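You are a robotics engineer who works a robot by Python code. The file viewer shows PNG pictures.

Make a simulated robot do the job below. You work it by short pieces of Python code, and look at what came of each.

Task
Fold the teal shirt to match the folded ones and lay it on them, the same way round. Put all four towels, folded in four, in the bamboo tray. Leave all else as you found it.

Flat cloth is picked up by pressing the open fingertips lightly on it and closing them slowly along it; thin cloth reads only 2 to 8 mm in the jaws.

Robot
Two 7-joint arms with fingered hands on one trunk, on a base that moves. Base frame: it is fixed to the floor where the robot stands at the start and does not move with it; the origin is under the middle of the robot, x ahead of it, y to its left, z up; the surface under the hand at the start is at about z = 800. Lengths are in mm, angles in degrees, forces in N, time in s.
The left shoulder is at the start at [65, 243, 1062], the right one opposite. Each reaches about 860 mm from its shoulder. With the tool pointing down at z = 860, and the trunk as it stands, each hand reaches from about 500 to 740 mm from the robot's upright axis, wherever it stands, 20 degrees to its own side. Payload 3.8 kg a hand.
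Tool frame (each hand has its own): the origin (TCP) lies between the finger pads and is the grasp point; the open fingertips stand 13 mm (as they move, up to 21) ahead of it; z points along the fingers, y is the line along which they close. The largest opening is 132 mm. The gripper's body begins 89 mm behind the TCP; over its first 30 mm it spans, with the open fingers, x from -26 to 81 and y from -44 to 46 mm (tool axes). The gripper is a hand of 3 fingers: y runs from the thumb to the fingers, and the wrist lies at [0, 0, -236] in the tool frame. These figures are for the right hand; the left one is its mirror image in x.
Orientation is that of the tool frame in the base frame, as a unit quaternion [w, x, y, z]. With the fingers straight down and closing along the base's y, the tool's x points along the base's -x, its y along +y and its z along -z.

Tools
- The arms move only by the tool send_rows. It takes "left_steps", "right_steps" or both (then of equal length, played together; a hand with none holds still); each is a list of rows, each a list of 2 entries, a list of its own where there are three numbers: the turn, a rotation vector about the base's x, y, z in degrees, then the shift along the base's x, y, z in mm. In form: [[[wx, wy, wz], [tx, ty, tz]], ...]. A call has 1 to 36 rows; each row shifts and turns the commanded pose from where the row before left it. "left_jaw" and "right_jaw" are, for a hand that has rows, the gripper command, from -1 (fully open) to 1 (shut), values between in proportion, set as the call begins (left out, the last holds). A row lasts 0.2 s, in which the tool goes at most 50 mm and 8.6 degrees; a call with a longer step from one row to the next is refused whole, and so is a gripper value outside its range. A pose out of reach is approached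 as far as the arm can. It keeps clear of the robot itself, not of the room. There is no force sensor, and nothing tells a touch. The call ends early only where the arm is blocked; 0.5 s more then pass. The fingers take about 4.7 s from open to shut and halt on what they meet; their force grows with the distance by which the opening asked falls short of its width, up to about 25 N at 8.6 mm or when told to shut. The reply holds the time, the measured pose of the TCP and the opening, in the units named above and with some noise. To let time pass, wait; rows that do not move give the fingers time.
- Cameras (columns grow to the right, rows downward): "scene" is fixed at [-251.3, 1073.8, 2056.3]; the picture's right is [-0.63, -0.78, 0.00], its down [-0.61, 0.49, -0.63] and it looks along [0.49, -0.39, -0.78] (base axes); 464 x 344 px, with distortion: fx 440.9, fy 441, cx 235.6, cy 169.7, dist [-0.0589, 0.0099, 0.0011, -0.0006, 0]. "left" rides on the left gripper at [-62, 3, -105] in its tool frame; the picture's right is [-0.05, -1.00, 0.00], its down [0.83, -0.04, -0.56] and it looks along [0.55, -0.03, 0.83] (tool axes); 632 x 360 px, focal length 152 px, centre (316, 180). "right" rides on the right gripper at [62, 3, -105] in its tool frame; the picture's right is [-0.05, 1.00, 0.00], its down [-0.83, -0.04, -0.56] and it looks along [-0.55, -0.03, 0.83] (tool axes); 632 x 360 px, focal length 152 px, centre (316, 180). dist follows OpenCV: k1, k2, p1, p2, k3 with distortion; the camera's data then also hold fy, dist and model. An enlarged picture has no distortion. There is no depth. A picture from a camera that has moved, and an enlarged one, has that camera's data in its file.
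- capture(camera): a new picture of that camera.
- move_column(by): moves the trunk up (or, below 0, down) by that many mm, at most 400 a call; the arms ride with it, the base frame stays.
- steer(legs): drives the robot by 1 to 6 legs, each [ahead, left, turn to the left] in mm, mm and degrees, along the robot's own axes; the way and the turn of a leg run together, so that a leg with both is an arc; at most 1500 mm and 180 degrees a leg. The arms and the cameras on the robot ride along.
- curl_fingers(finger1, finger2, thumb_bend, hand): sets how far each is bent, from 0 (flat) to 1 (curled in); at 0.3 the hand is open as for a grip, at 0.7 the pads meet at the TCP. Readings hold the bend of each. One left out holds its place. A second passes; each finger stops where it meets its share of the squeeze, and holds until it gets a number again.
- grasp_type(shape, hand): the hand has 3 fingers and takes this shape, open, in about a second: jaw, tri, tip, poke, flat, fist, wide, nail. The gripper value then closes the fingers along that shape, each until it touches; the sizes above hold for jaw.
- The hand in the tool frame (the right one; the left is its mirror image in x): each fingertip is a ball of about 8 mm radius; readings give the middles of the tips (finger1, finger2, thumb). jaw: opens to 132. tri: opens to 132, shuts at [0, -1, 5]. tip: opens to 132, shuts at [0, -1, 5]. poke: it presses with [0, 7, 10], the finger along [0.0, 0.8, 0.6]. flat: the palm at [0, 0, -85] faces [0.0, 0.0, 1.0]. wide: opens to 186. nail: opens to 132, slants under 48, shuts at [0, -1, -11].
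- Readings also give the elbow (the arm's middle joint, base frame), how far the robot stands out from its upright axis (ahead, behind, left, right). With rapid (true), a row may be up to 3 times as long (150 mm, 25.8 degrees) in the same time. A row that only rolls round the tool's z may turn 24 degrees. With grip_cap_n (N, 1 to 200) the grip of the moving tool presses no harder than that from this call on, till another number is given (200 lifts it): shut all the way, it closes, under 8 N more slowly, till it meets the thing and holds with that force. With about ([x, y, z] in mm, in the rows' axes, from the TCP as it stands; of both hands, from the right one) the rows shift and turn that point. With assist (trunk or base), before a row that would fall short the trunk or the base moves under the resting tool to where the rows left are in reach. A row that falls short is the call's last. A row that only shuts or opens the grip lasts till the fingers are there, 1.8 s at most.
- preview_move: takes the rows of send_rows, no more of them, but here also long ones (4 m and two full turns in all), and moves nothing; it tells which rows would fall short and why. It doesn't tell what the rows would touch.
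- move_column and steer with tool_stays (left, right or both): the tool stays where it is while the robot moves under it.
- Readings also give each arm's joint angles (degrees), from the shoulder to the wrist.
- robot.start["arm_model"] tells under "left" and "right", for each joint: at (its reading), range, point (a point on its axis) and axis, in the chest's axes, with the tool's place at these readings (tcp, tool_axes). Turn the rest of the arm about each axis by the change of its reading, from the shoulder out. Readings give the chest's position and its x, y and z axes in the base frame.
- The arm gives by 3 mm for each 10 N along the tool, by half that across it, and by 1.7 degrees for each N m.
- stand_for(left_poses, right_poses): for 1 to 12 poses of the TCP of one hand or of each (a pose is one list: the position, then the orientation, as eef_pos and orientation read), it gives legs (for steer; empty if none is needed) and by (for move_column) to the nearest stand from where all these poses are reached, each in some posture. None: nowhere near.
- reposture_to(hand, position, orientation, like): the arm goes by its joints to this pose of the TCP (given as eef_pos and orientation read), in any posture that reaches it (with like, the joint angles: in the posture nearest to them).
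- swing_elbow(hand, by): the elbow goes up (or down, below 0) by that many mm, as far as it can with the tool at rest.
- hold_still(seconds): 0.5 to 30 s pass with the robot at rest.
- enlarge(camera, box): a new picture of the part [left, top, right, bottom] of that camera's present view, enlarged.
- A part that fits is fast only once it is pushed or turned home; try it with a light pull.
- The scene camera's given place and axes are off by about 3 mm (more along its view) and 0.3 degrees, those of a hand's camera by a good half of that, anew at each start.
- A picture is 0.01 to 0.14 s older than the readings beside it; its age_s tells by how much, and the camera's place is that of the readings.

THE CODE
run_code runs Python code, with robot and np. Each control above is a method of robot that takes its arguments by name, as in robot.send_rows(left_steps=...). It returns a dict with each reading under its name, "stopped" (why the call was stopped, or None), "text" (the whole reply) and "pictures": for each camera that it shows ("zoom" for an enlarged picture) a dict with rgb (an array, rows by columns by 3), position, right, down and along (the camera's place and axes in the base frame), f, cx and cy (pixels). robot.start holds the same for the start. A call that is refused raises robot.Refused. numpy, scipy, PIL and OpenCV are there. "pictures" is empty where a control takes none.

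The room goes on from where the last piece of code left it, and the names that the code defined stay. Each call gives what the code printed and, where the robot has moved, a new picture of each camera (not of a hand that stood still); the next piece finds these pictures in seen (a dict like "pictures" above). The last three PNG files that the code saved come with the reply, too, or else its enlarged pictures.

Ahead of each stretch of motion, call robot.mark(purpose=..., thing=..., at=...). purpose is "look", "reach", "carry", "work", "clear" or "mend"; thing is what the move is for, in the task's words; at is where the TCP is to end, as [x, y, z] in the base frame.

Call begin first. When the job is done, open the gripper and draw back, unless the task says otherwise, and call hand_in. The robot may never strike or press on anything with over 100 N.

Request:
begin()

```text
The code runs in /workdir/runs/start0.
time: 0.0
left_eef_pos: [382.4, 457.8, 1049.2]
left_orientation: [0.002, 0.0, 1.0, 0.002]
left_grip_width: 131.8
left_shape: jaw
left_bend: [0.3, 0.3, 0.3]
left_fingertips: [[-11.1, 74.1, 4.7], [11.9, 74.3, 5.7], [-0.1, -75.3, 4.2]]
left_joint angles: [17.2, 105.0, 39.9, 100.4, -70.4, 115.3, -64.3]
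left_elbow: [131.0, 547.0, 1149.0]
right_eef_pos: [439.3, 24.7, 995.2]
right_orientation: [0.002, 0.0, 1.0, 0.004]
right_grip_width: 131.8
right_shape: jaw
right_bend: [0.3, 0.3, 0.3]
right_fingertips: [[11.9, 74.0, 5.2], [-12.0, 74.7, 5.2], [-0.1, -75.0, 4.4]]
right_joint angles: [115.1, 31.4, -48.3, 95.8, 93.8, -115.5, 0.4]
right_elbow: [411.1, -244.1, 1099.0]
trunk travel left (down, up): [-374.0, 108.0]
robot x, y, heading: [2.3, -3.2, -0.0]
stands out: [490.0, 280.0, 620.0, 320.0]
chest position: [41.5, 0.1, 1072.9]
chest axes: [[0.8919, 0.0, -0.4522], [0.0, 1.0, 0.0], [0.4522, 0.0, 0.8919]]
at 0 s; pictures: scene, right, left
```

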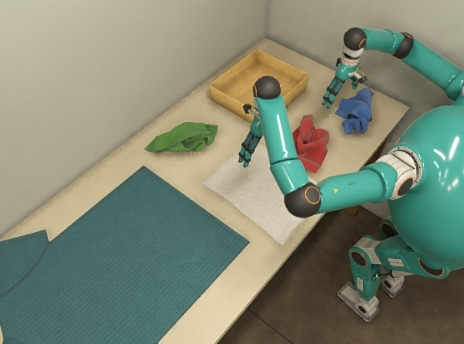

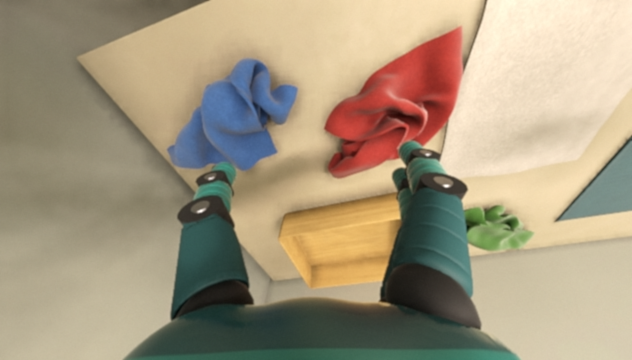

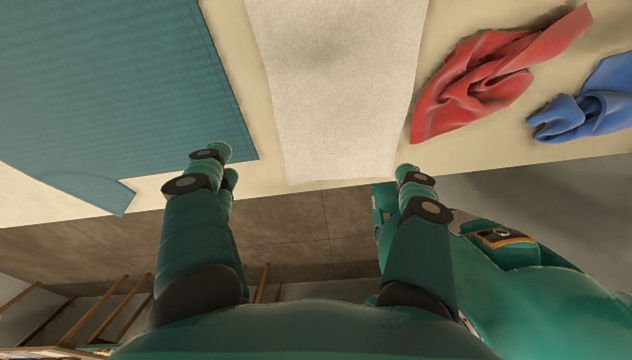

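```python
import json
print(robot.start.keys())
for k,v in robot.start.items():
    if k not in('pictures','text'): print(k,v)
for c,p in robot.start['pictures'].items():
    print(c,{k:(v if k!='rgb' else v.shape) for k,v in p.items()})
from PIL import Image
for c in ['scene','left','right']:
    im=Image.fromarray(robot.start['pictures'][c]['rgb'])
    im.resize((im.width*3,im.height*3),Image.LANCZOS).save(f'{c}0.png')
```

```text
dict_keys(['stopped', 'text', 'time', 'left_eef_pos', 'left_orientation', 'left_grip_width', 'left_shape', 'left_bend', 'left_fingertips', 'left_joint angles', 'left_elbow', 'right_eef_pos', 'right_orientation', 'right_grip_width', 'right_shape', 'right_bend', 'right_fingertips', 'right_joint angles', 'right_elbow', 'trunk travel left (down, up)', 'robot x, y, heading', 'stands out', 'chest position', 'chest axes', 'pictures', 'arm_model'])
stopped None
time 0.0
left_eef_pos [382.4, 457.8, 1049.2]
left_orientation [0.002, 0.0, 1.0, 0.002]
left_grip_width 131.8
left_shape jaw
left_bend [0.3, 0.3, 0.3]
left_fingertips [[-11.1, 74.1, 4.7], [11.9, 74.3, 5.7], [-0.1, -75.3, 4.2]]
left_joint angles [17.2, 105.0, 39.9, 100.4, -70.4, 115.3, -64.3]
left_elbow [131.0, 547.0, 1149.0]
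right_eef_pos [439.3, 24.7, 995.2]
right_orientation [0.002, 0.0, 1.0, 0.004]
right_grip_width 131.8
right_shape jaw
right_bend [0.3, 0.3, 0.3]
right_fingertips [[11.9, 74.0, 5.2], [-12.0, 74.7, 5.2], [-0.1, -75.0, 4.4]]
right_joint angles [115.1, 31.4, -48.3, 95.8, 93.8, -115.5, 0.4]
right_elbow [411.1, -244.1, 1099.0]
trunk travel left (down, up) [-374.0, 108.0]
robot x, y, heading [2.3, -3.2, -0.0]
stands out [490.0, 280.0, 620.0, 320.0]
chest position [41.5, 0.1, 1072.9]
chest axes [[0.8919, 0.0, -0.4522], [0.0, 1.0, 0.0], [0.4522, 0.0, 0.8919]]
arm_model {'left': {'at': [17.25, 104.96, 39.88, 100.43, -70.44, 115.28, -64.28], 'range': [[-66.0, 170.0], [-23.0, 147.0], [-147.0, 147.0], [2.0, 144.0], [-164.0, 164.0], [-115.0, 115.0], [-172.0, 172.0]], 'point': [[20.0, 173.9, 0.0], [26.1, 242.6, 0.9], [27.2, 336.0, 26.0], [45.8, 547.3, 108.6], [99.7, 536.6, 191.8], [207.4, 456.6, 343.3], [232.4, 456.9, 294.3]], 'axis': [[0.0, -0.9553, -0.2955], [0.955, -0.0876, 0.2832], [-0.0115, -0.9656, -0.2598], [0.8397, 0.1317, -0.5269], [-0.5319, 0.3952, -0.7489], [0.3845, 0.9007, 0.2023], [-0.4551, -0.0057, 0.8904]], 'slides': [False, False, False, False, False, False, False], 'tcp': [314.9, 457.9, 132.9], 'tool_axes': [[-0.8904, 0.0004, -0.4551], [-0.0022, 1.0, 0.0053], [0.4551, 0.0057, -0.8904]]}, 'right': {'at': [115.12, 31.36, -48.29, 95.83, 93.76, -115.49, 0.44], 'range': [[-66.0, 170.0], [-23.0, 147.0], [-147.0, 147.0], [2.0, 144.0], [-164.0, 164.0], [-115.0, 115.0], [-172.0, 172.0]], 'point': [[20.0, -173.9, 0.0], [38.5, -234.3, 27.8], [123.4, -245.2, 72.8], [318.0, -244.1, 190.8], [323.9, -159.1, 242.6], [282.3, 22.8, 320.7], [307.4, 23.3, 271.8]], 'axis': [[0.0, -0.9553, 0.2955], [0.4245, -0.2676, -0.865], [0.8778, -0.1123, 0.4656], [-0.4644, -0.437, 0.7703], [-0.2056, 0.8992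, 0.3862], [0.89, 0.0077, 0.4559], [0.4558, 0.008, -0.89]], 'slides': [False, False, False, False, False, False, False], 'tcp': [390.1, 24.7, 110.4], 'tool_axes': [[-0.8901, 0.0001, -0.4558], [-0.0036, 1.0, 0.0072], [0.4558, 0.008, -0.89]]}}
scene {'position': array([-251.3, 1073.8, 2056.3]), 'right': array([-0.6284, -0.7779,  0.    ]), 'down': array([-0.6062,  0.4898, -0.6266]), 'along': array([ 0.4874, -0.3938, -0.7793]), 'f': 440.9, 'cx': 235.6, 'cy': 169.7, 'fy': 441.0, 'dist': array([-0.0589,  0.0099,  0.0011, -0.0006,  0.    ]), 'model': 'radial', 'age_s': 0.106, 'rgb': (344, 464, 3)}
right {'position': array([ 377.1,   26.9, 1099.6]), 'right': array([0.0515, 0.9986, 0.0082]), 'down': array([ 0.8292, -0.0473,  0.5571]), 'along': array([ 0.5567, -0.0219, -0.8304]), 'f': 152.0, 'cx': 316.0, 'cy': 180.0, 'age_s': 0.096, 'rgb': (360, 632, 3)}
left {'position': array([ 443.5,  460.1, 1153.7]), 'right': array([ 0.0522, -0.9987, -0.0054]), 'down': array([-0.8317, -0.0465,  0.5532]), 'along': array([-0.5527, -0.0243, -0.833 ]), 'f': 152.0, 'cx': 316.0, 'cy': 180.0, 'age_s': 0.086, 'rgb': (360, 632, 3)}
at 0 s; pictures: scene0.png, left0.png, right0.png
```

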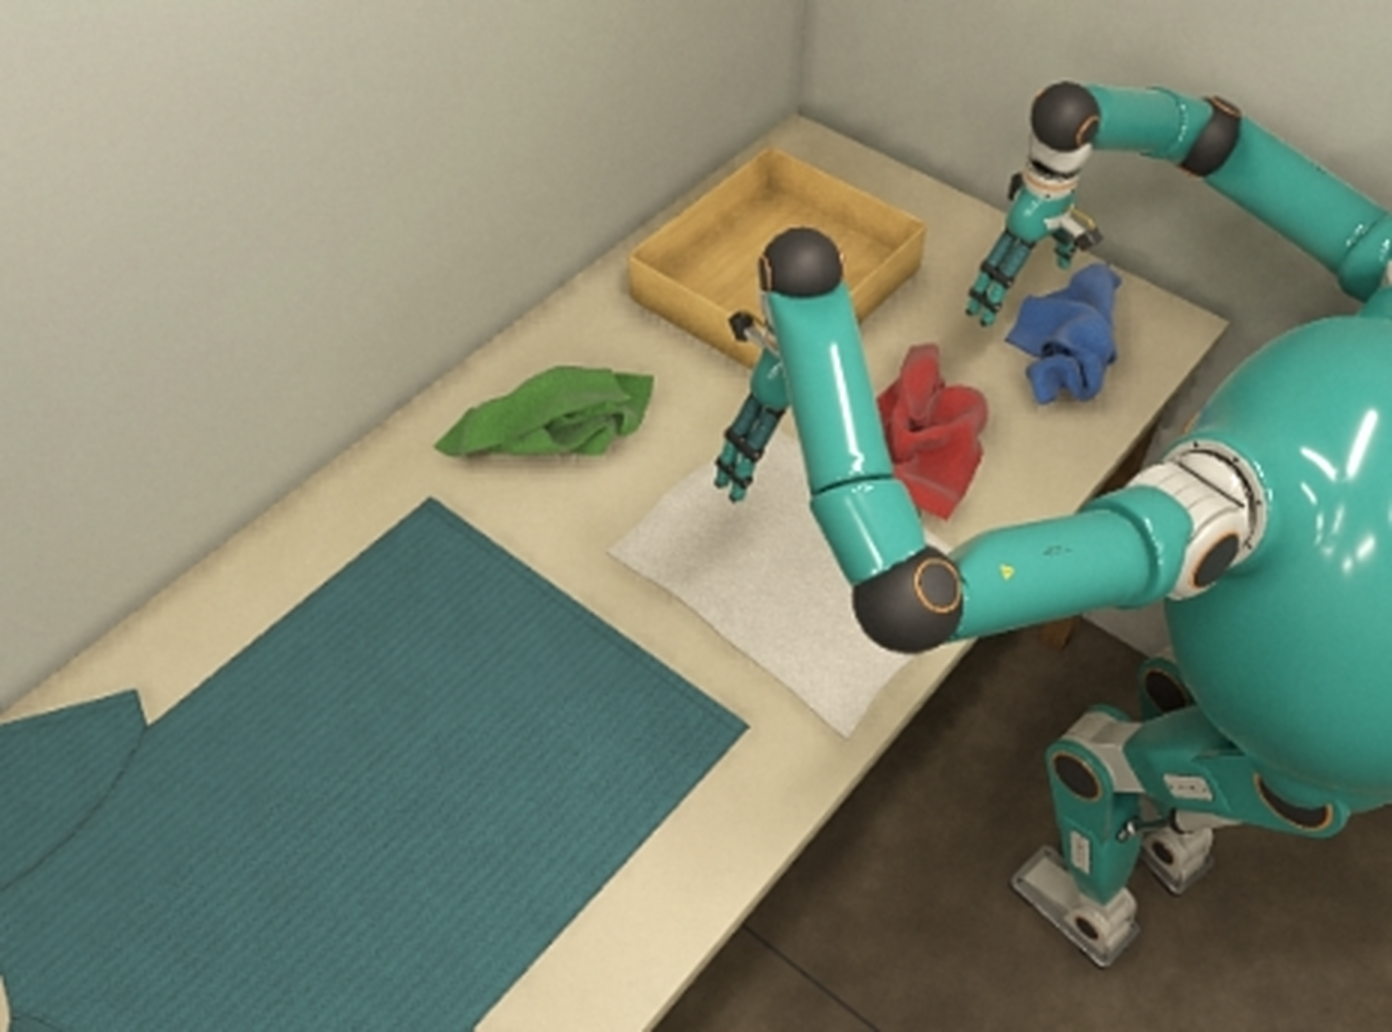

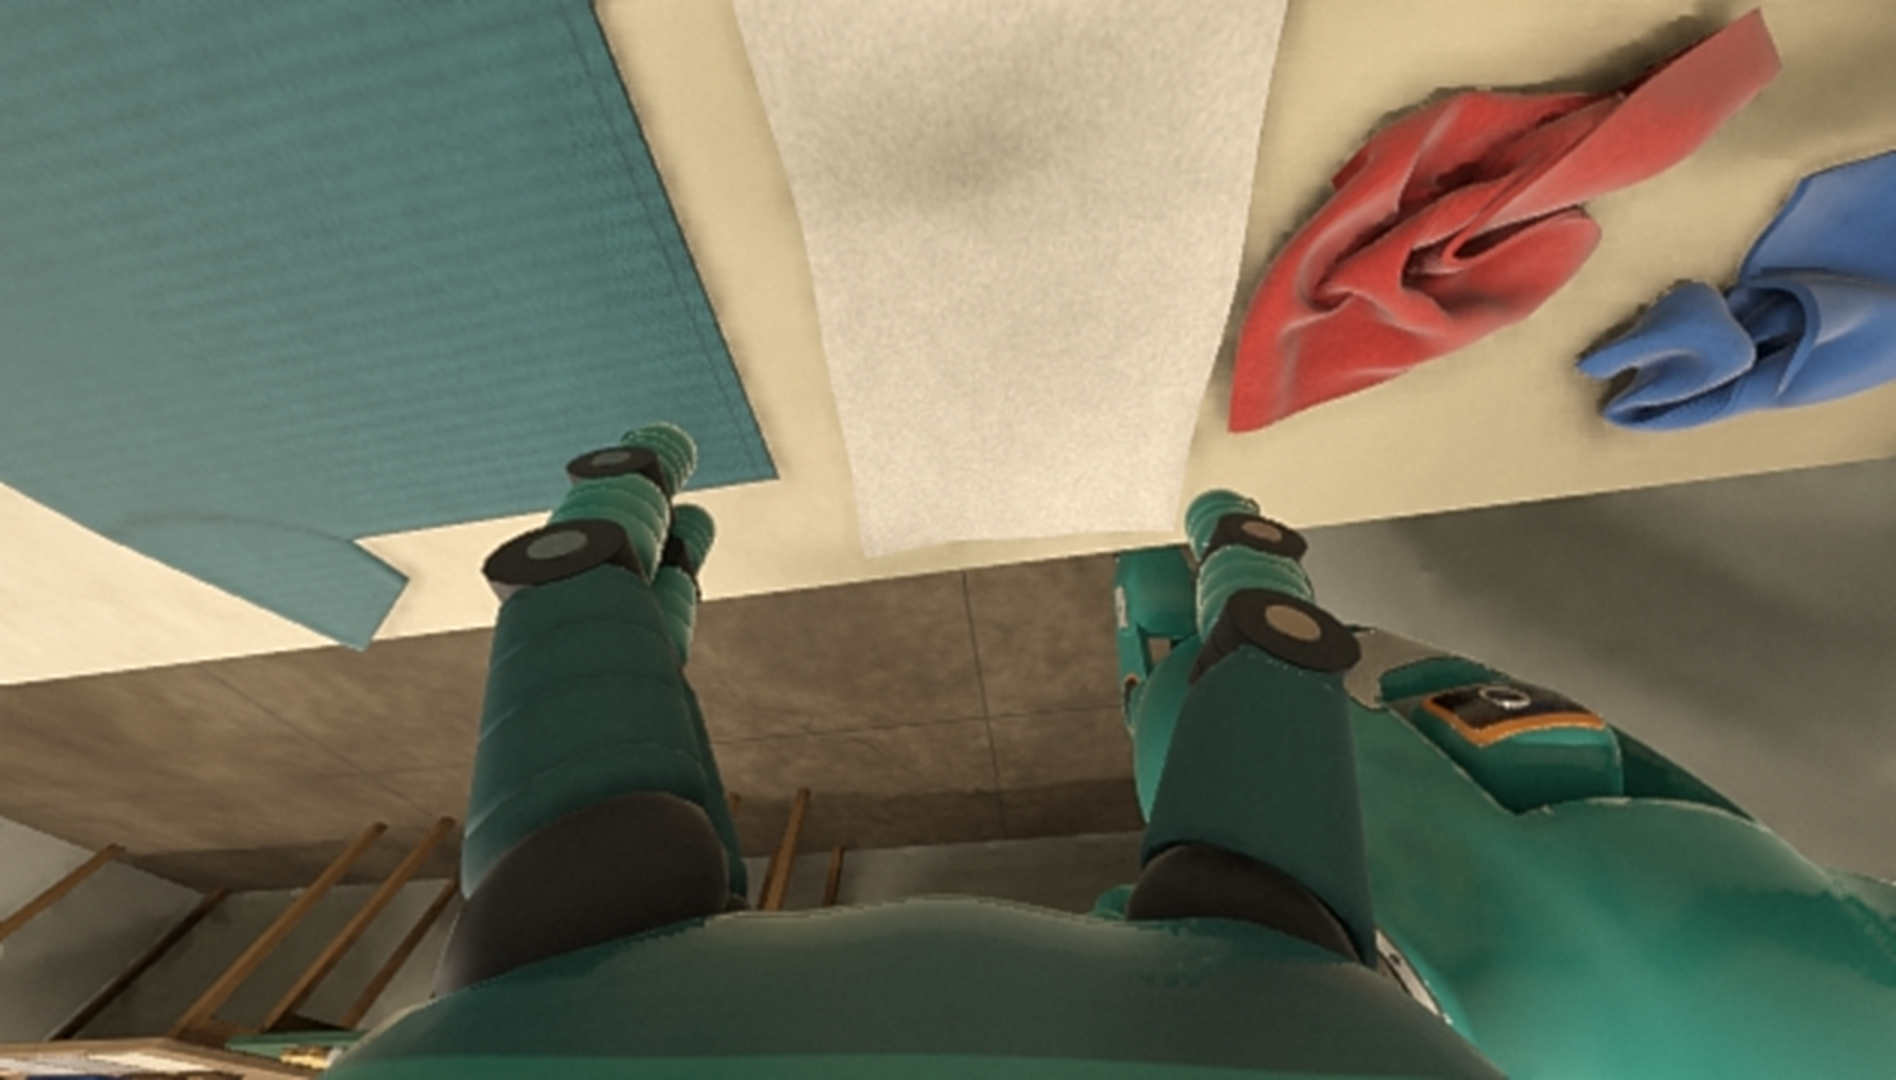

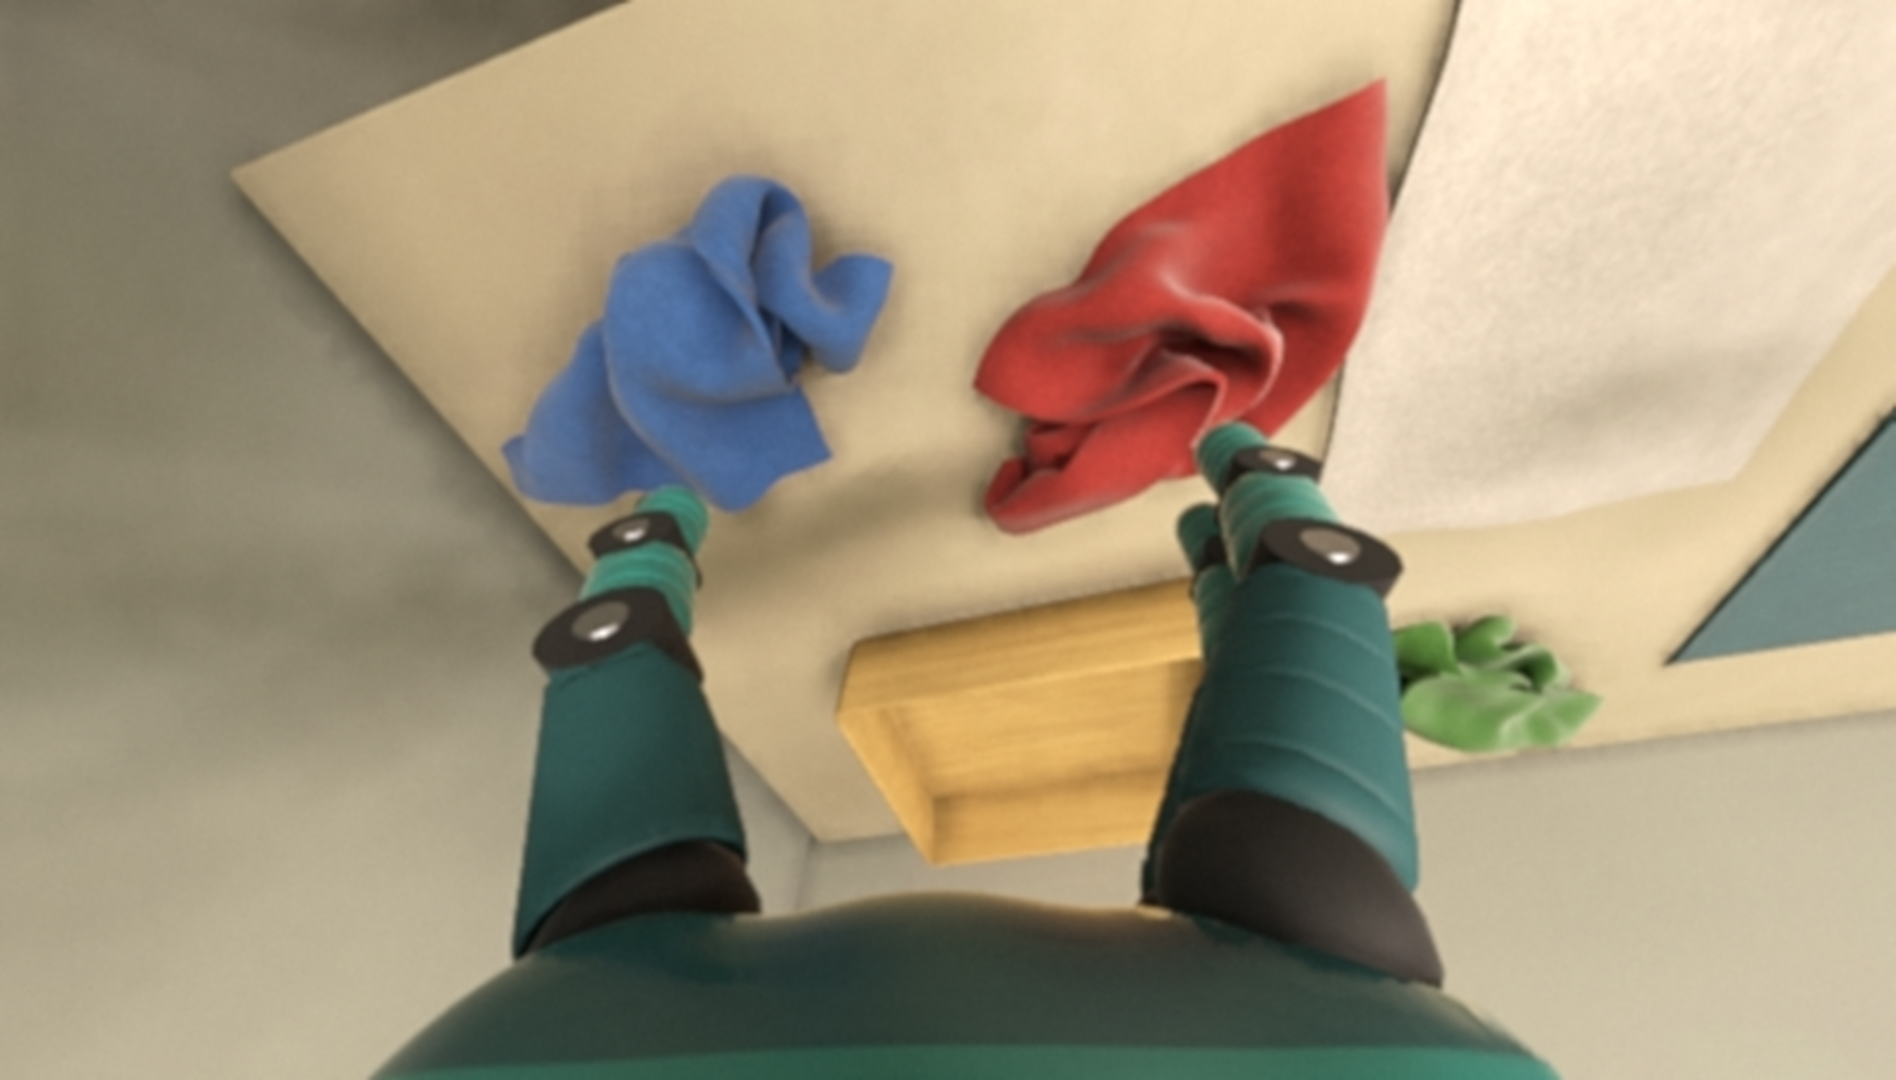

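```python
import cv2, numpy as np
from PIL import Image, ImageDraw
from scipy.spatial.transform import Rotation as Rot
def proj(p,P):
    P=np.asarray(P,float); d=P-p['position']
    x=d@p['right']; y=d@p['down']; z=d@p['along']
    zz=np.where(z>1e-3,z,1e-3)
    x=x/zz; y=y/zz
    if p.get('dist') is not None and np.any(p['dist']):
        k1,k2,p1,p2,k3=p['dist']; r2=x*x+y*y
        r2c=np.minimum(r2,2)
        s=1+k1*r2c+k2*r2c**2+k3*r2c**3
        x,y=x*s+2*p1*x*y+p2*(r2+2*x*x), y*s+p1*(r2+2*y*y)+2*p2*x*y
    u=p['f']*x+p['cx']; v=p.get('fy',p['f'])*y+p['cy']
    u=np.where(z>1e-3,u,-1e4)
    return np.stack([u,v],-1)
def ray(p,u,v):
    x=(u-p['cx'])/p['f']; y=(v-p['cy'])/p.get('fy',p['f'])
    if p.get('dist') is not None and np.any(p['dist']):
        K=np.array([[p['f'],0,p['cx']],[0,p.get('fy',p['f']),p['cy']],[0,0,1]])
        x,y=cv2.undistortPoints(np.array([[[u,v]]],float),K,np.array(p['dist']))[0,0]
    d=x*p['right']+y*p['down']+p['along']
    return d/np.linalg.norm(d)
def hit(p,u,v,z=800):
    d=ray(p,u,v); t=(z-p['position'][2])/d[2]
    return p['position']+t*d
def tri(*obs):
    A=np.zeros((3,3));b=np.zeros(3)
    for p,u,v in obs:
        d=ray(p,u,v);M=np.eye(3)-np.outer(d,d);A+=M;b+=M@p['position']
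    X=np.linalg.solve(A,b)
    return X,[float(np.linalg.norm(np.cross(X-p['position'],ray(p,u,v)))) for p,u,v in obs]
def ortho(p,x0,x1,y0,y1,z=800,s=1.0,grid=100,name=None,marks=()):
    # picture: up = +x, left = +y
    W=int((y1-y0)*s);H=int((x1-x0)*s)
    yy,xx=np.meshgrid(y1-(np.arange(W)+.5)/s,x1-(np.arange(H)+.5)/s)
    uv=proj(p,np.stack([xx,yy,np.full_like(xx,z)],-1)).astype(np.float32)
    im=cv2.remap(p['rgb'],uv[...,0],uv[...,1],cv2.INTER_CUBIC)
    im=Image.fromarray(im);d=ImageDraw.Draw(im,'RGBA')
    if grid:
        for x in range(int(np.ceil(x0/grid))*grid,int(x1)+1,grid):
            d.line([(0,(x1-x)*s),(W,(x1-x)*s)],fill=(0,0,0,60));d.text((2,(x1-x)*s),str(x),fill=(255,0,255,255))
        for y in range(int(np.ceil(y0/grid))*grid,int(y1)+1,grid):
            d.line([((y1-y)*s,0),((y1-y)*s,H)],fill=(0,0,0,60));d.text(((y1-y)*s+2,2),str(y),fill=(255,0,255,255))
    for m in marks:
        u=(y1-m[1])*s;v=(x1-m[0])*s; d.ellipse([u-3,v-3,u+3,v+3],outline=(255,255,0,255))
    if name: im.save(name)
    return im
S0=robot.start['pictures']
ortho(S0['scene'],0,1100,-400,1700,s=0.8,name='a.png')
ortho(S0['left'],-200,900,-400,2200,s=0.7,name='b.png')
z=robot.enlarge(camera='left',box=[0,260,160,360])
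Image.fromarray(z['pictures']['zoom']['rgb']).save('c.png')
print(z['pictures']['zoom']['rgb'].shape)
```

```text
(360, 632, 3)
at 0 s; pictures: a.png, b.png, c.png
```

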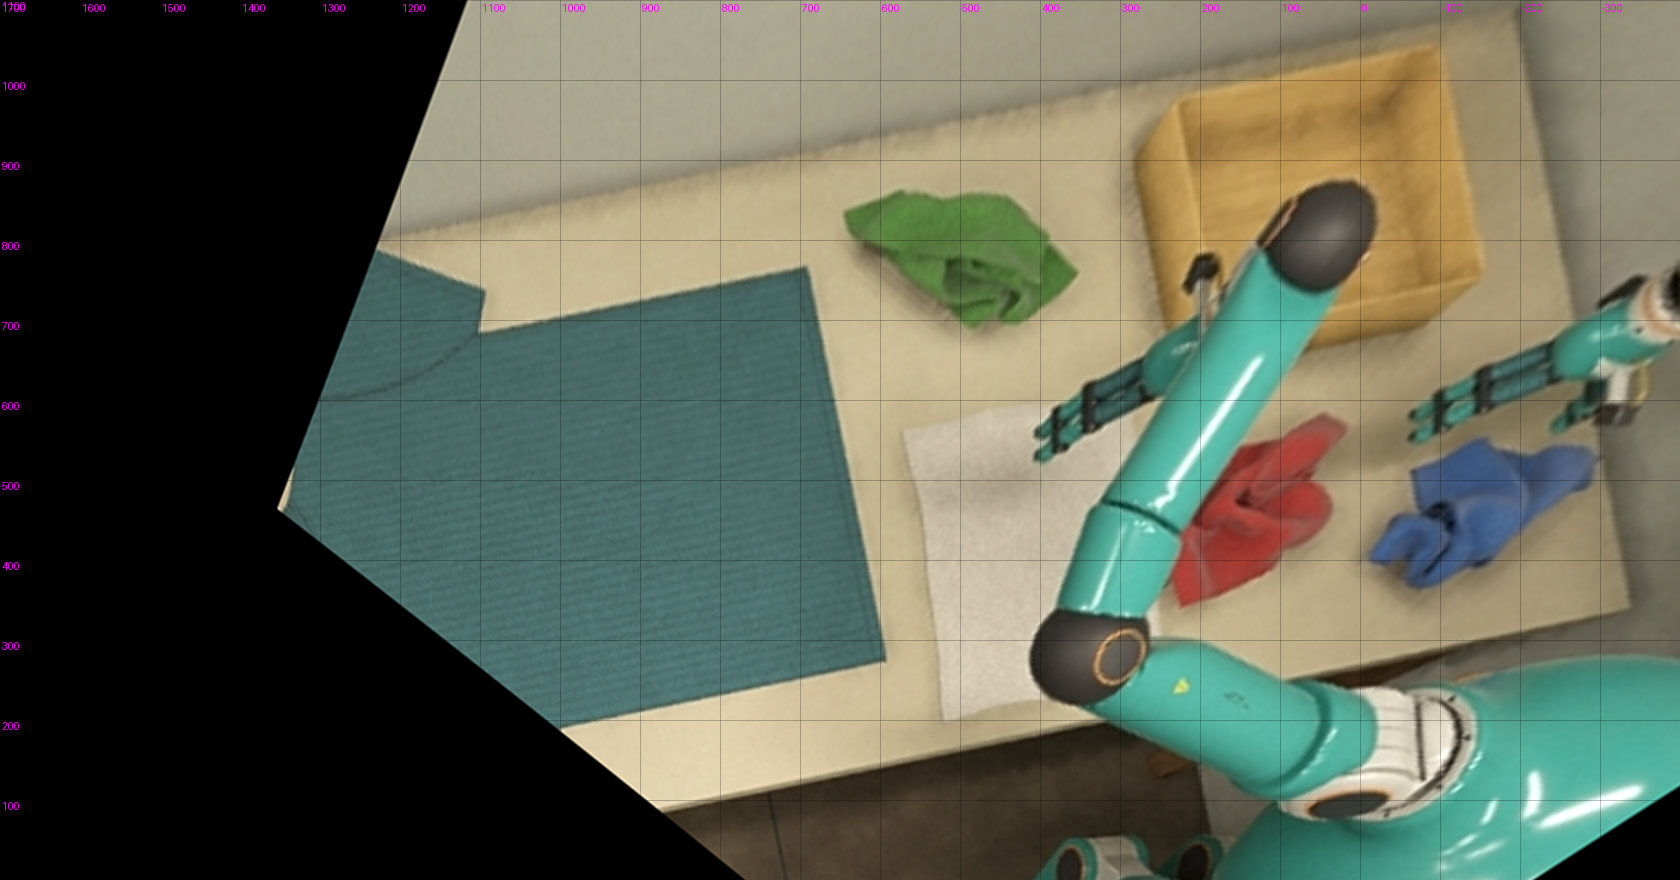

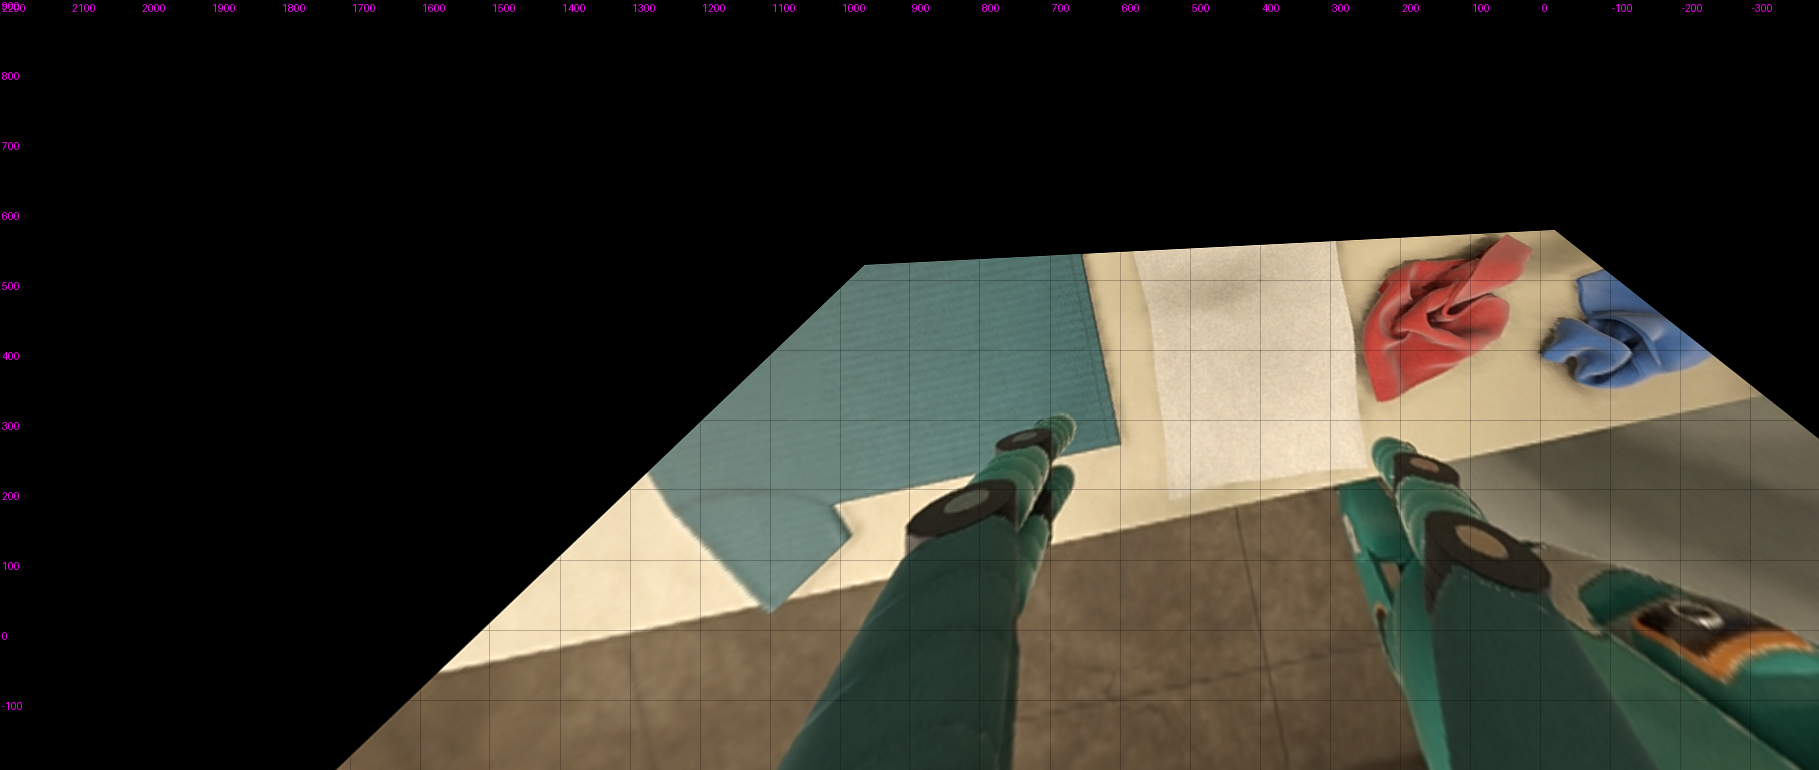

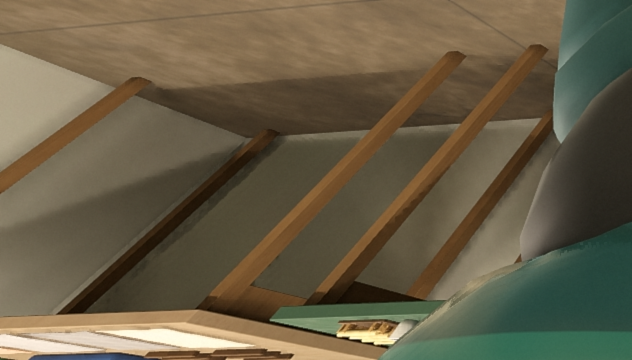

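```python
import time
t0=time.time()
z=robot.enlarge(camera='scene',box=[0,172,232,344])
print(time.time()-t0)
p=z['pictures']['zoom']; print({k:(v if k!='rgb' else v.shape) for k,v in p.items()})
print(z.keys()); print(z['text'])
Image.fromarray(p['rgb']).resize((928,688),Image.LANCZOS).save('a.png')
print([m for m in dir(robot) if not m.startswith('_')])
```

```text
0.8639054298400879
{'position': array([-251.3, 1073.8, 2056.3]), 'right': array([-0.6284, -0.7779,  0.    ]), 'down': array([-0.6062,  0.4898, -0.6266]), 'along': array([ 0.4874, -0.3938, -0.7793]), 'f': 861.1, 'cx': 471.0, 'cy': -2.3, 'age_s': 0.106, 'rgb': (348, 464, 3)}
dict_keys(['stopped', 'text', '1.95 times; it has an f, cx and cy of its own', 'pictures'])
1.95 times; it has an f, cx and cy of its own
['Refused', 'start']
at 0 s; pictures: a.png
```

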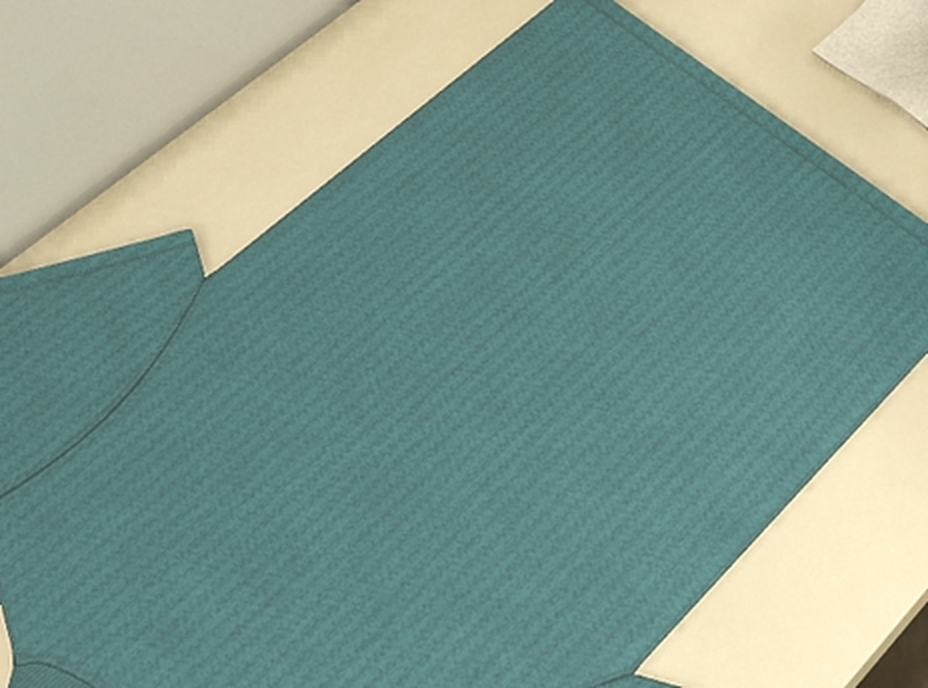

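```python
TH=np.radians(11.8)
def Rz(a): c,s=np.cos(a),np.sin(a); return np.array([[c,-s,0],[s,c,0],[0,0,1]])
def T2B(P): return np.asarray(P,float)@Rz(TH).T
def B2T(P): return np.asarray(P,float)@Rz(TH)
SZ={'scene':(464,344),'left':(632,360),'right':(632,360)}
def shots(cam,n=3,box=None):
    W,H=SZ[cam]; l,t,r,b=box or (0,0,W,H); out=[]
    w=W/n;h=H/n
    nx=max(1,int(np.ceil((r-l)/w/0.92-0.09)));ny=max(1,int(np.ceil((b-t)/h/0.92-0.09)))
    xs=np.linspace(l,r-w,nx) if nx>1 else [np.clip((l+r-w)/2,0,W-w)]
    ys=np.linspace(t,b-h,ny) if ny>1 else [np.clip((t+b-h)/2,0,H-h)]
    for x in xs:
        for y in ys:
            out.append(robot.enlarge(camera=cam,box=[int(x),int(y),int(min(W,x+w)),int(min(H,y+h))])['pictures']['zoom'])
    return out
def top(ps,x0,x1,y0,y1,z=800,s=1.0,grid=50,name=None,marks=(),lines=(),gain=1.0):
    # table axes; picture up = +X, left = +Y
    if isinstance(ps,dict): ps=[ps]
    W=int((y1-y0)*s);H=int((x1-x0)*s)
    yy,xx=np.meshgrid(y1-(np.arange(W)+.5)/s,x1-(np.arange(H)+.5)/s)
    P=T2B(np.stack([xx,yy,np.full_like(xx,z)],-1))
    acc=np.zeros((H,W,3));wt=np.zeros((H,W))
    for p in ps:
        uv=proj(p,P).astype(np.float32);h,w=p['rgb'].shape[:2]
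        m=np.minimum(np.minimum(uv[...,0],w-1-uv[...,0]),np.minimum(uv[...,1],h-1-uv[...,1]))
        m=np.clip(m,0,30)*(p['f']/152)**4
        acc+=cv2.remap(p['rgb'],uv[...,0],uv[...,1],cv2.INTER_CUBIC)*m[...,None];wt+=m
    raw=np.clip(gain*acc/np.maximum(wt,1e-9)[...,None],0,255).astype(np.uint8)
    im=Image.fromarray(raw);d=ImageDraw.Draw(im,'RGBA')
    if grid:
        for x in range(int(np.ceil(x0/grid))*grid,int(x1)+1,grid):
            d.line([(0,(x1-x)*s),(W,(x1-x)*s)],fill=(0,0,0,45));d.text((2,(x1-x)*s),str(x),fill=(255,0,255,255))
        for y in range(int(np.ceil(y0/grid))*grid,int(y1)+1,grid):
            d.line([((y1-y)*s,0),((y1-y)*s,H)],fill=(0,0,0,45));d.text(((y1-y)*s+2,2),str(y),fill=(255,0,255,255))
    for m in marks:
        u=(y1-m[1])*s;v=(x1-m[0])*s; d.ellipse([u-4,v-4,u+4,v+4],outline=(255,255,0,255))
    for L in lines: d.line([((y1-m[1])*s,(x1-m[0])*s) for m in L],fill=(255,255,0,200))
    if name: im.save(name)
    return raw
sc0=shots('scene',4); l0=shots('left',3,(0,0,632,240)); r0=shots('right',3,(0,0,632,300))
_=top(sc0,200,1100,-450,1350,name='a.png')
_=top(l0,200,750,-450,1550,s=0.9,name='b.png')
_=top(r0,200,1100,-450,800,name='c.png')
```

```text
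at 0 s; pictures: a.png, b.png, c.png
```

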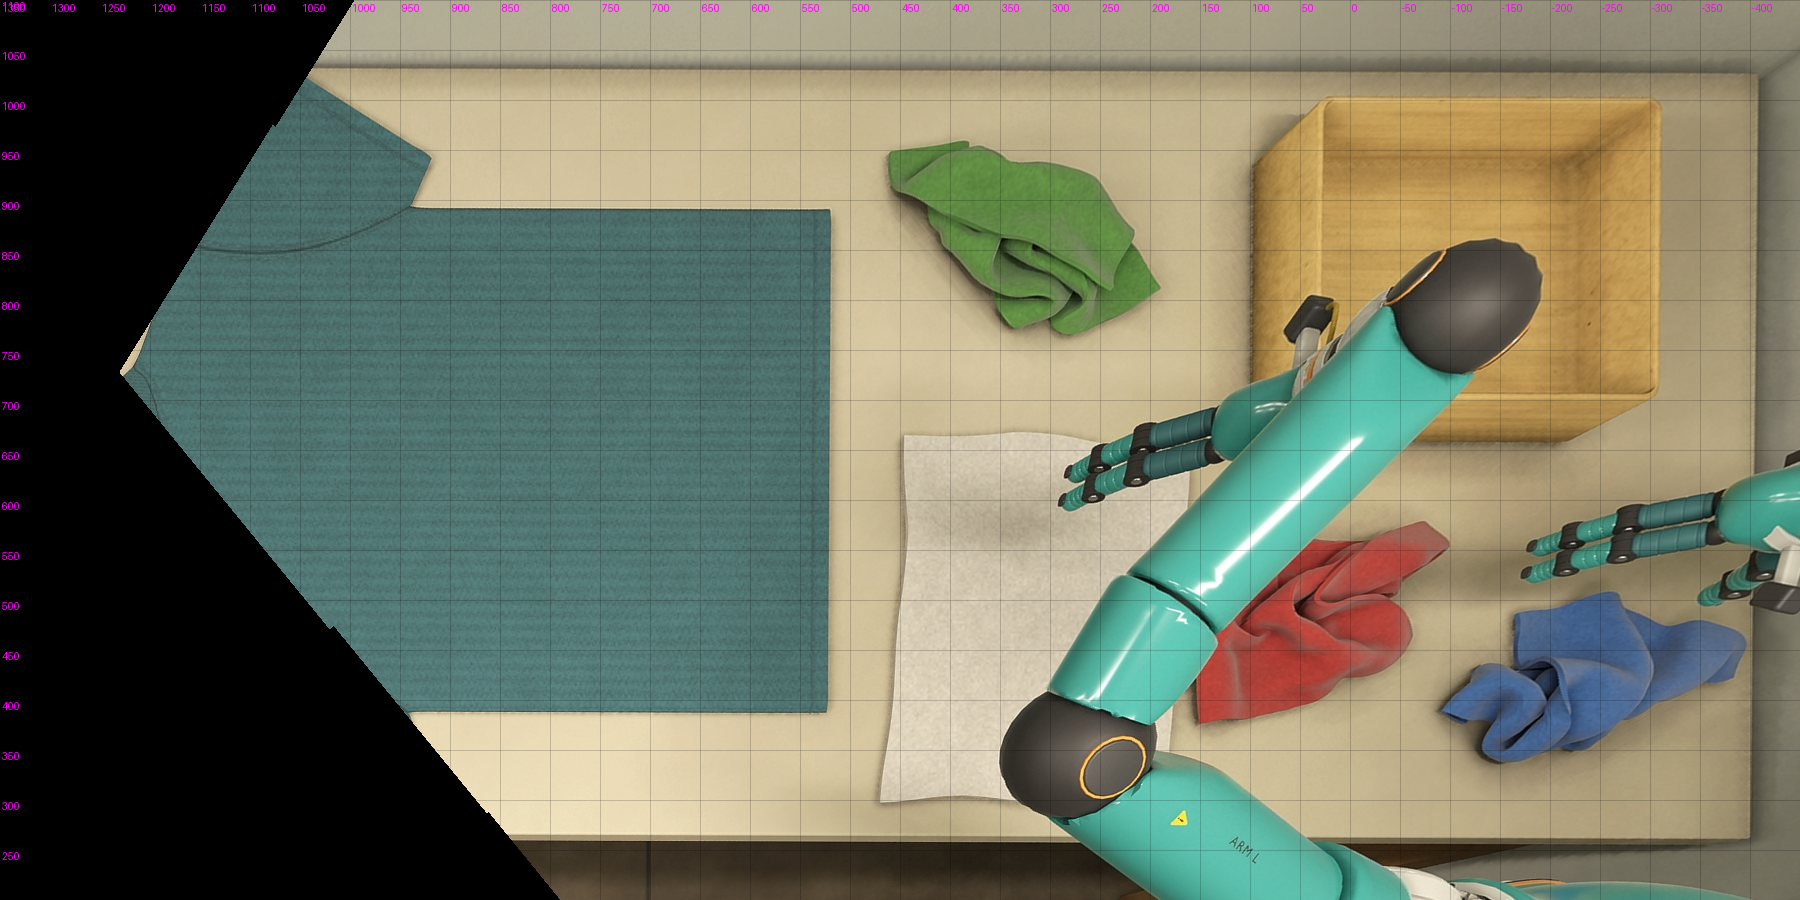

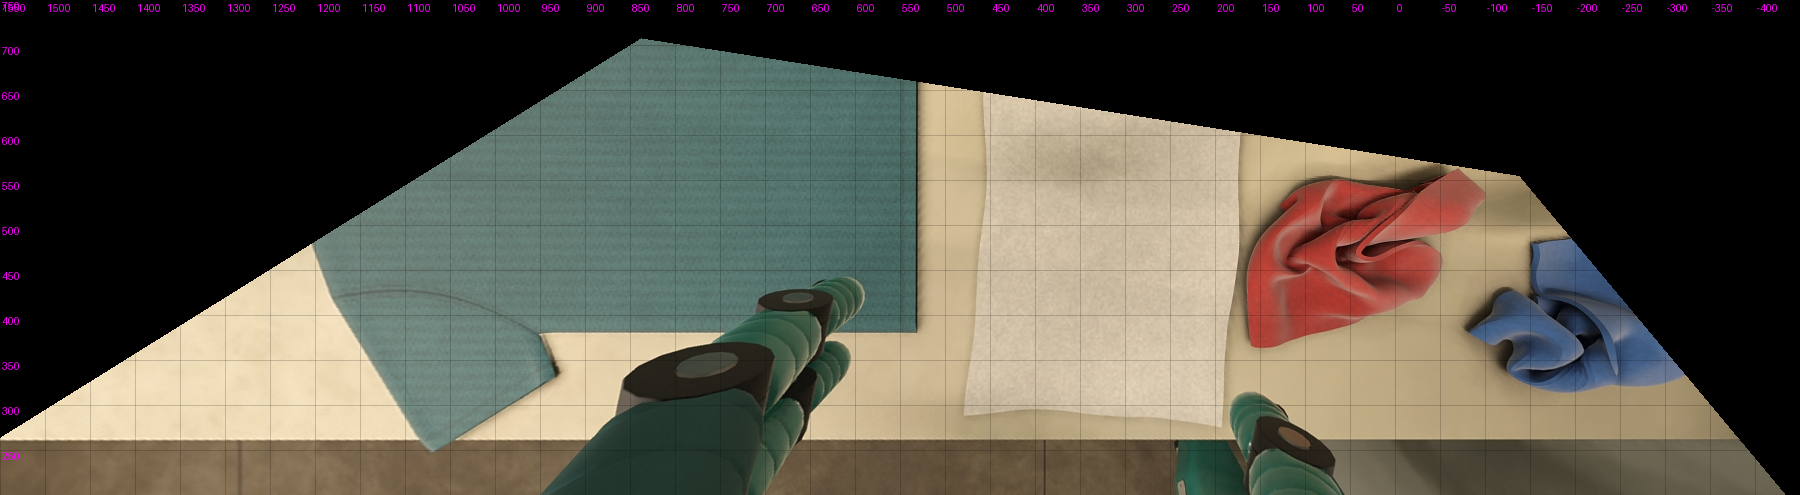

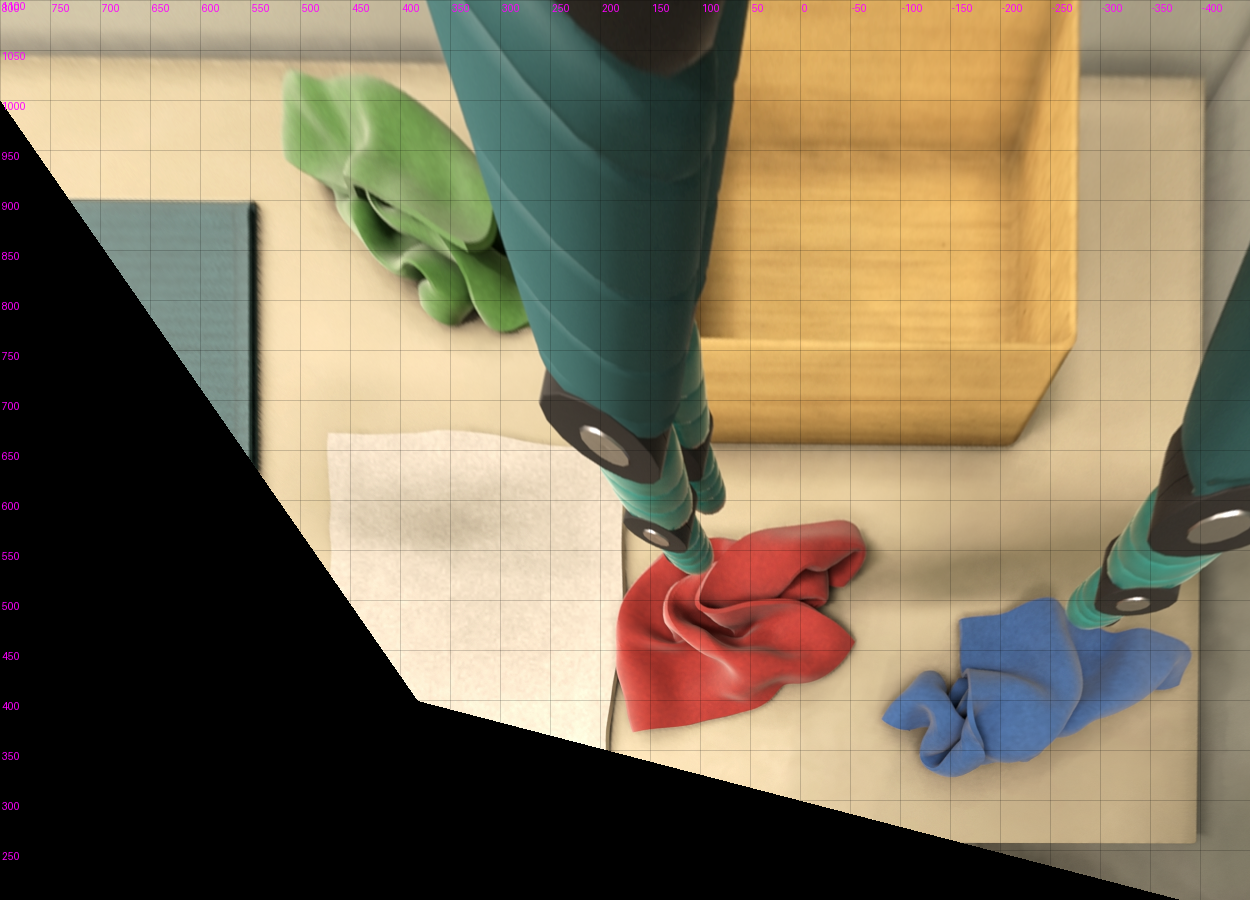

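```python
AM=robot.start['arm_model']
def fk(hand,q):
    m=AM[hand];R=np.eye(3);t=np.zeros(3);ax=[];pt=[]
    for i in range(7):
        a=np.array(m['axis'][i]);a/=np.linalg.norm(a);p=np.array(m['point'][i])
        ax.append(R@a);pt.append(R@p+t)
        Ri=Rot.from_rotvec(a*np.radians(q[i]-m['at'][i])).as_matrix()
        t=R@(p-Ri@p)+t;R=R@Ri
    return R@np.array(m['tcp'])+t, R@np.array(m['tool_axes']).T, np.array(ax),np.array(pt)
def q2R(q): return Rot.from_quat([q[1],q[2],q[3],q[0]]).as_matrix()
def R2q(R): x,y,z,w=Rot.from_matrix(R).as_quat(); return [float(w),float(x),float(y),float(z)]
r=robot.start
C=np.array(r['chest axes']).T;c0=np.array(r['chest position'])
for h in['left','right']:
    p,R,ax,pt=fk(h,r[h+'_joint angles']);print(C@p+c0,(C@R).round(2));print((pt@C.T+c0).round(0))
DOWN=np.array([[-1,0,0],[0,1,0],[0,0,-1.]])
def ori(yaw=0,tilt=0,roll=0):
    # table axes: yaw about z of the closing line; tilt>0 fingers point to +X ; roll>0 fingers point to +Y
    return Rz(TH)@Rot.from_euler('x',roll,degrees=True).as_matrix()@Rot.from_euler('y',-tilt,degrees=True).as_matrix()@Rz(np.radians(yaw))@DOWN
def pose(P,R): return [float(v) for v in T2B(P)]+R2q(R)
for X,tilt in[(400,0),(640,0),(880,0),(880,30),(960,30),(960,45)]:
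    res=robot.stand_for(left_poses=[pose([X,1150,812],ori(0,tilt))],right_poses=[pose([X,560,812],ori(0,tilt))])
    print(X,tilt,res if not isinstance(res,dict) else res['text'])
```

```text
[ 382.33576492  458.00565171 1049.10380809] [[-1.    0.    0.  ]
 [ 0.    1.    0.01]
 [-0.    0.01 -1.  ]]
[[  59.  174. 1064.]
 [  65.  243. 1062.]
 [  78.  336. 1084.]
 [ 131.  547. 1149.]
 [ 217.  537. 1199.]
 [ 382.  457. 1285.]
 [ 382.  457. 1230.]]
[439.49128515  24.45720563 994.8399978 ] [[-1.    0.    0.  ]
 [ 0.    1.    0.01]
 [-0.    0.01 -1.  ]]
[[  59. -174. 1064.]
 [  88. -234. 1080.]
 [ 184. -245. 1082.]
 [ 411. -244. 1099.]
 [ 440. -159. 1143.]
 [ 439.   23. 1231.]
 [ 439.   23. 1176.]]
400 0 legs: [[0.0, 525.0, 0.0]]
by: 0.0
640 0 legs: [[0.0, 675.0, 0.0]]
by: 0.0
880 0 legs: None
by: None
880 30 legs: [[0.0, 825.0, 0.0]]
by: 0.0
960 30 legs: None
by: None
960 45 legs: [[0.0, 825.0, 0.0], [0.0, 0.0, 15.0]]
by: 0.0
at 0 s; pictures: scene
```

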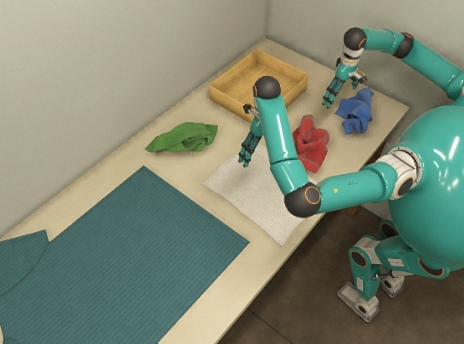

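```python
from scipy.optimize import least_squares
def ik(hand,P,R,q0,C=C,c0=c0,n=60):
    Pc=C.T@(np.asarray(P,float)-c0);Rc=C.T@R
    rg=np.array(AM[hand]['range']);q=np.clip(np.array(q0,float),rg[:,0]+.5,rg[:,1]-.5)
    for it in range(n):
        p,Rr,ax,pt=fk(hand,q)
        e=np.r_[Pc-p,200*Rot.from_matrix(Rc@Rr.T).as_rotvec()]
        if np.linalg.norm(e)<0.5:break
        J=np.r_[np.cross(ax,p-pt).T,200*ax.T]
        act=np.ones(7,bool)
        for k in range(3):
            Ja=J*act;dq=np.degrees(Ja.T@np.linalg.solve(Ja@Ja.T+200*np.eye(6),e))
            bad=((q<=rg[:,0]+.01)&(dq<0))|((q>=rg[:,1]-.01)&(dq>0))
            if not bad.any():break
            act&=~bad
        dq*=min(1,15/max(1e-6,np.abs(dq).max()))
        q=np.clip(q+dq,rg[:,0],rg[:,1])
    return q,np.linalg.norm(e)
def ori0(yaw=0,tilt=0,roll=0): return Rz(-TH)@ori(yaw,tilt,roll)
for h,yaw,y in[('left',-90,300),('left',90,300),('right',-90,-300),('left',-90,150),('right',-90,-100)]:
  for tilt in(-30,0,20,35,50):
    out=[]
    for x in range(200,900,50):
        q,e=ik(h,[x,y,812],ori0(yaw,tilt),r[h+'_joint angles'])
        out.append(f'{x}' if e<2 else '...')
    print(h,yaw,y,tilt,' '.join(out))
z=robot.enlarge(camera='scene',box=[280,150,464,344]);Image.fromarray(z['pictures']['zoom']['rgb']).resize((928,int(928*z['pictures']['zoom']['rgb'].shape[0]/z['pictures']['zoom']['rgb'].shape[1]))).save('a.png')
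print(hit(S0['scene'],340,292,0),hit(S0['scene'],370,320,0),hit(S0['scene'],352,213,0))
```

```text
left -90 300 -30 200 250 300 350 400 ... ... ... ... ... ... ... ... ...
left -90 300 0 ... ... ... 350 400 450 500 550 ... ... ... ... ... ...
left -90 300 20 ... ... ... ... 400 450 500 550 600 ... ... ... ... ...
left -90 300 35 ... ... ... ... ... 450 500 550 600 650 ... ... ... ...
left -90 300 50 ... ... ... ... ... ... ... 550 600 650 700 ... ... ...
left 90 300 -30 200 250 300 350 400 ... ... ... ... ... ... ... ... ...
left 90 300 0 ... ... 300 350 400 450 500 550 ... ... ... ... ... ...
left 90 300 20 ... ... ... ... 400 450 500 550 600 ... ... ... ... ...
left 90 300 35 ... ... ... ... ... 450 500 550 600 650 ... ... ... ...
left 90 300 50 ... ... ... ... ... ... 500 550 600 650 700 ... ... ...
right -90 -300 -30 200 250 300 350 400 450 500 550 ... ... ... ... ... ...
right -90 -300 0 ... ... ... 350 400 450 500 550 600 650 700 ... ... ...
right -90 -300 20 ... ... ... ... 400 450 500 550 600 650 700 750 ... ...
right -90 -300 35 ... ... ... ... ... 450 500 550 600 650 700 750 800 ...
right -90 -300 50 ... ... ... ... ... ... 500 550 600 650 700 750 800 850
left -90 150 -30 200 ... ... ... ... ... ... ... ... ... ... ... ... ...
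left -90 150 0 ... ... 300 350 ... ... ... ... ... ... ... ... ... ...
left -90 150 20 ... ... ... ... 400 ... ... ... ... ... ... ... ... ...
left -90 150 35 ... ... ... ... ... ... ... ... ... ... ... ... ... ...
left -90 150 50 ... ... ... ... ... ... ... ... ... ... ... ... ... ...
right -90 -100 -30 200 250 300 350 400 450 500 550 ... ... ... ... ... ...
right -90 -100 0 ... ... 300 350 400 450 500 550 600 650 ... ... ... ...
right -90 -100 20 ... ... ... ... 400 450 500 550 600 650 700 750 ... ...
right -90 -100 35 ... ... ... ... ... 450 500 550 600 650 700 750 800 ...
right -90 -100 50 ... ... ... ... ... 450 500 550 600 650 700 750 800 850
[111.03763106 119.94081119   0.        ] [-76.57951628 112.95297007   0.        ] [ 386.63098942 -275.5590964     0.        ]
at 0 s; pictures: a.png
```

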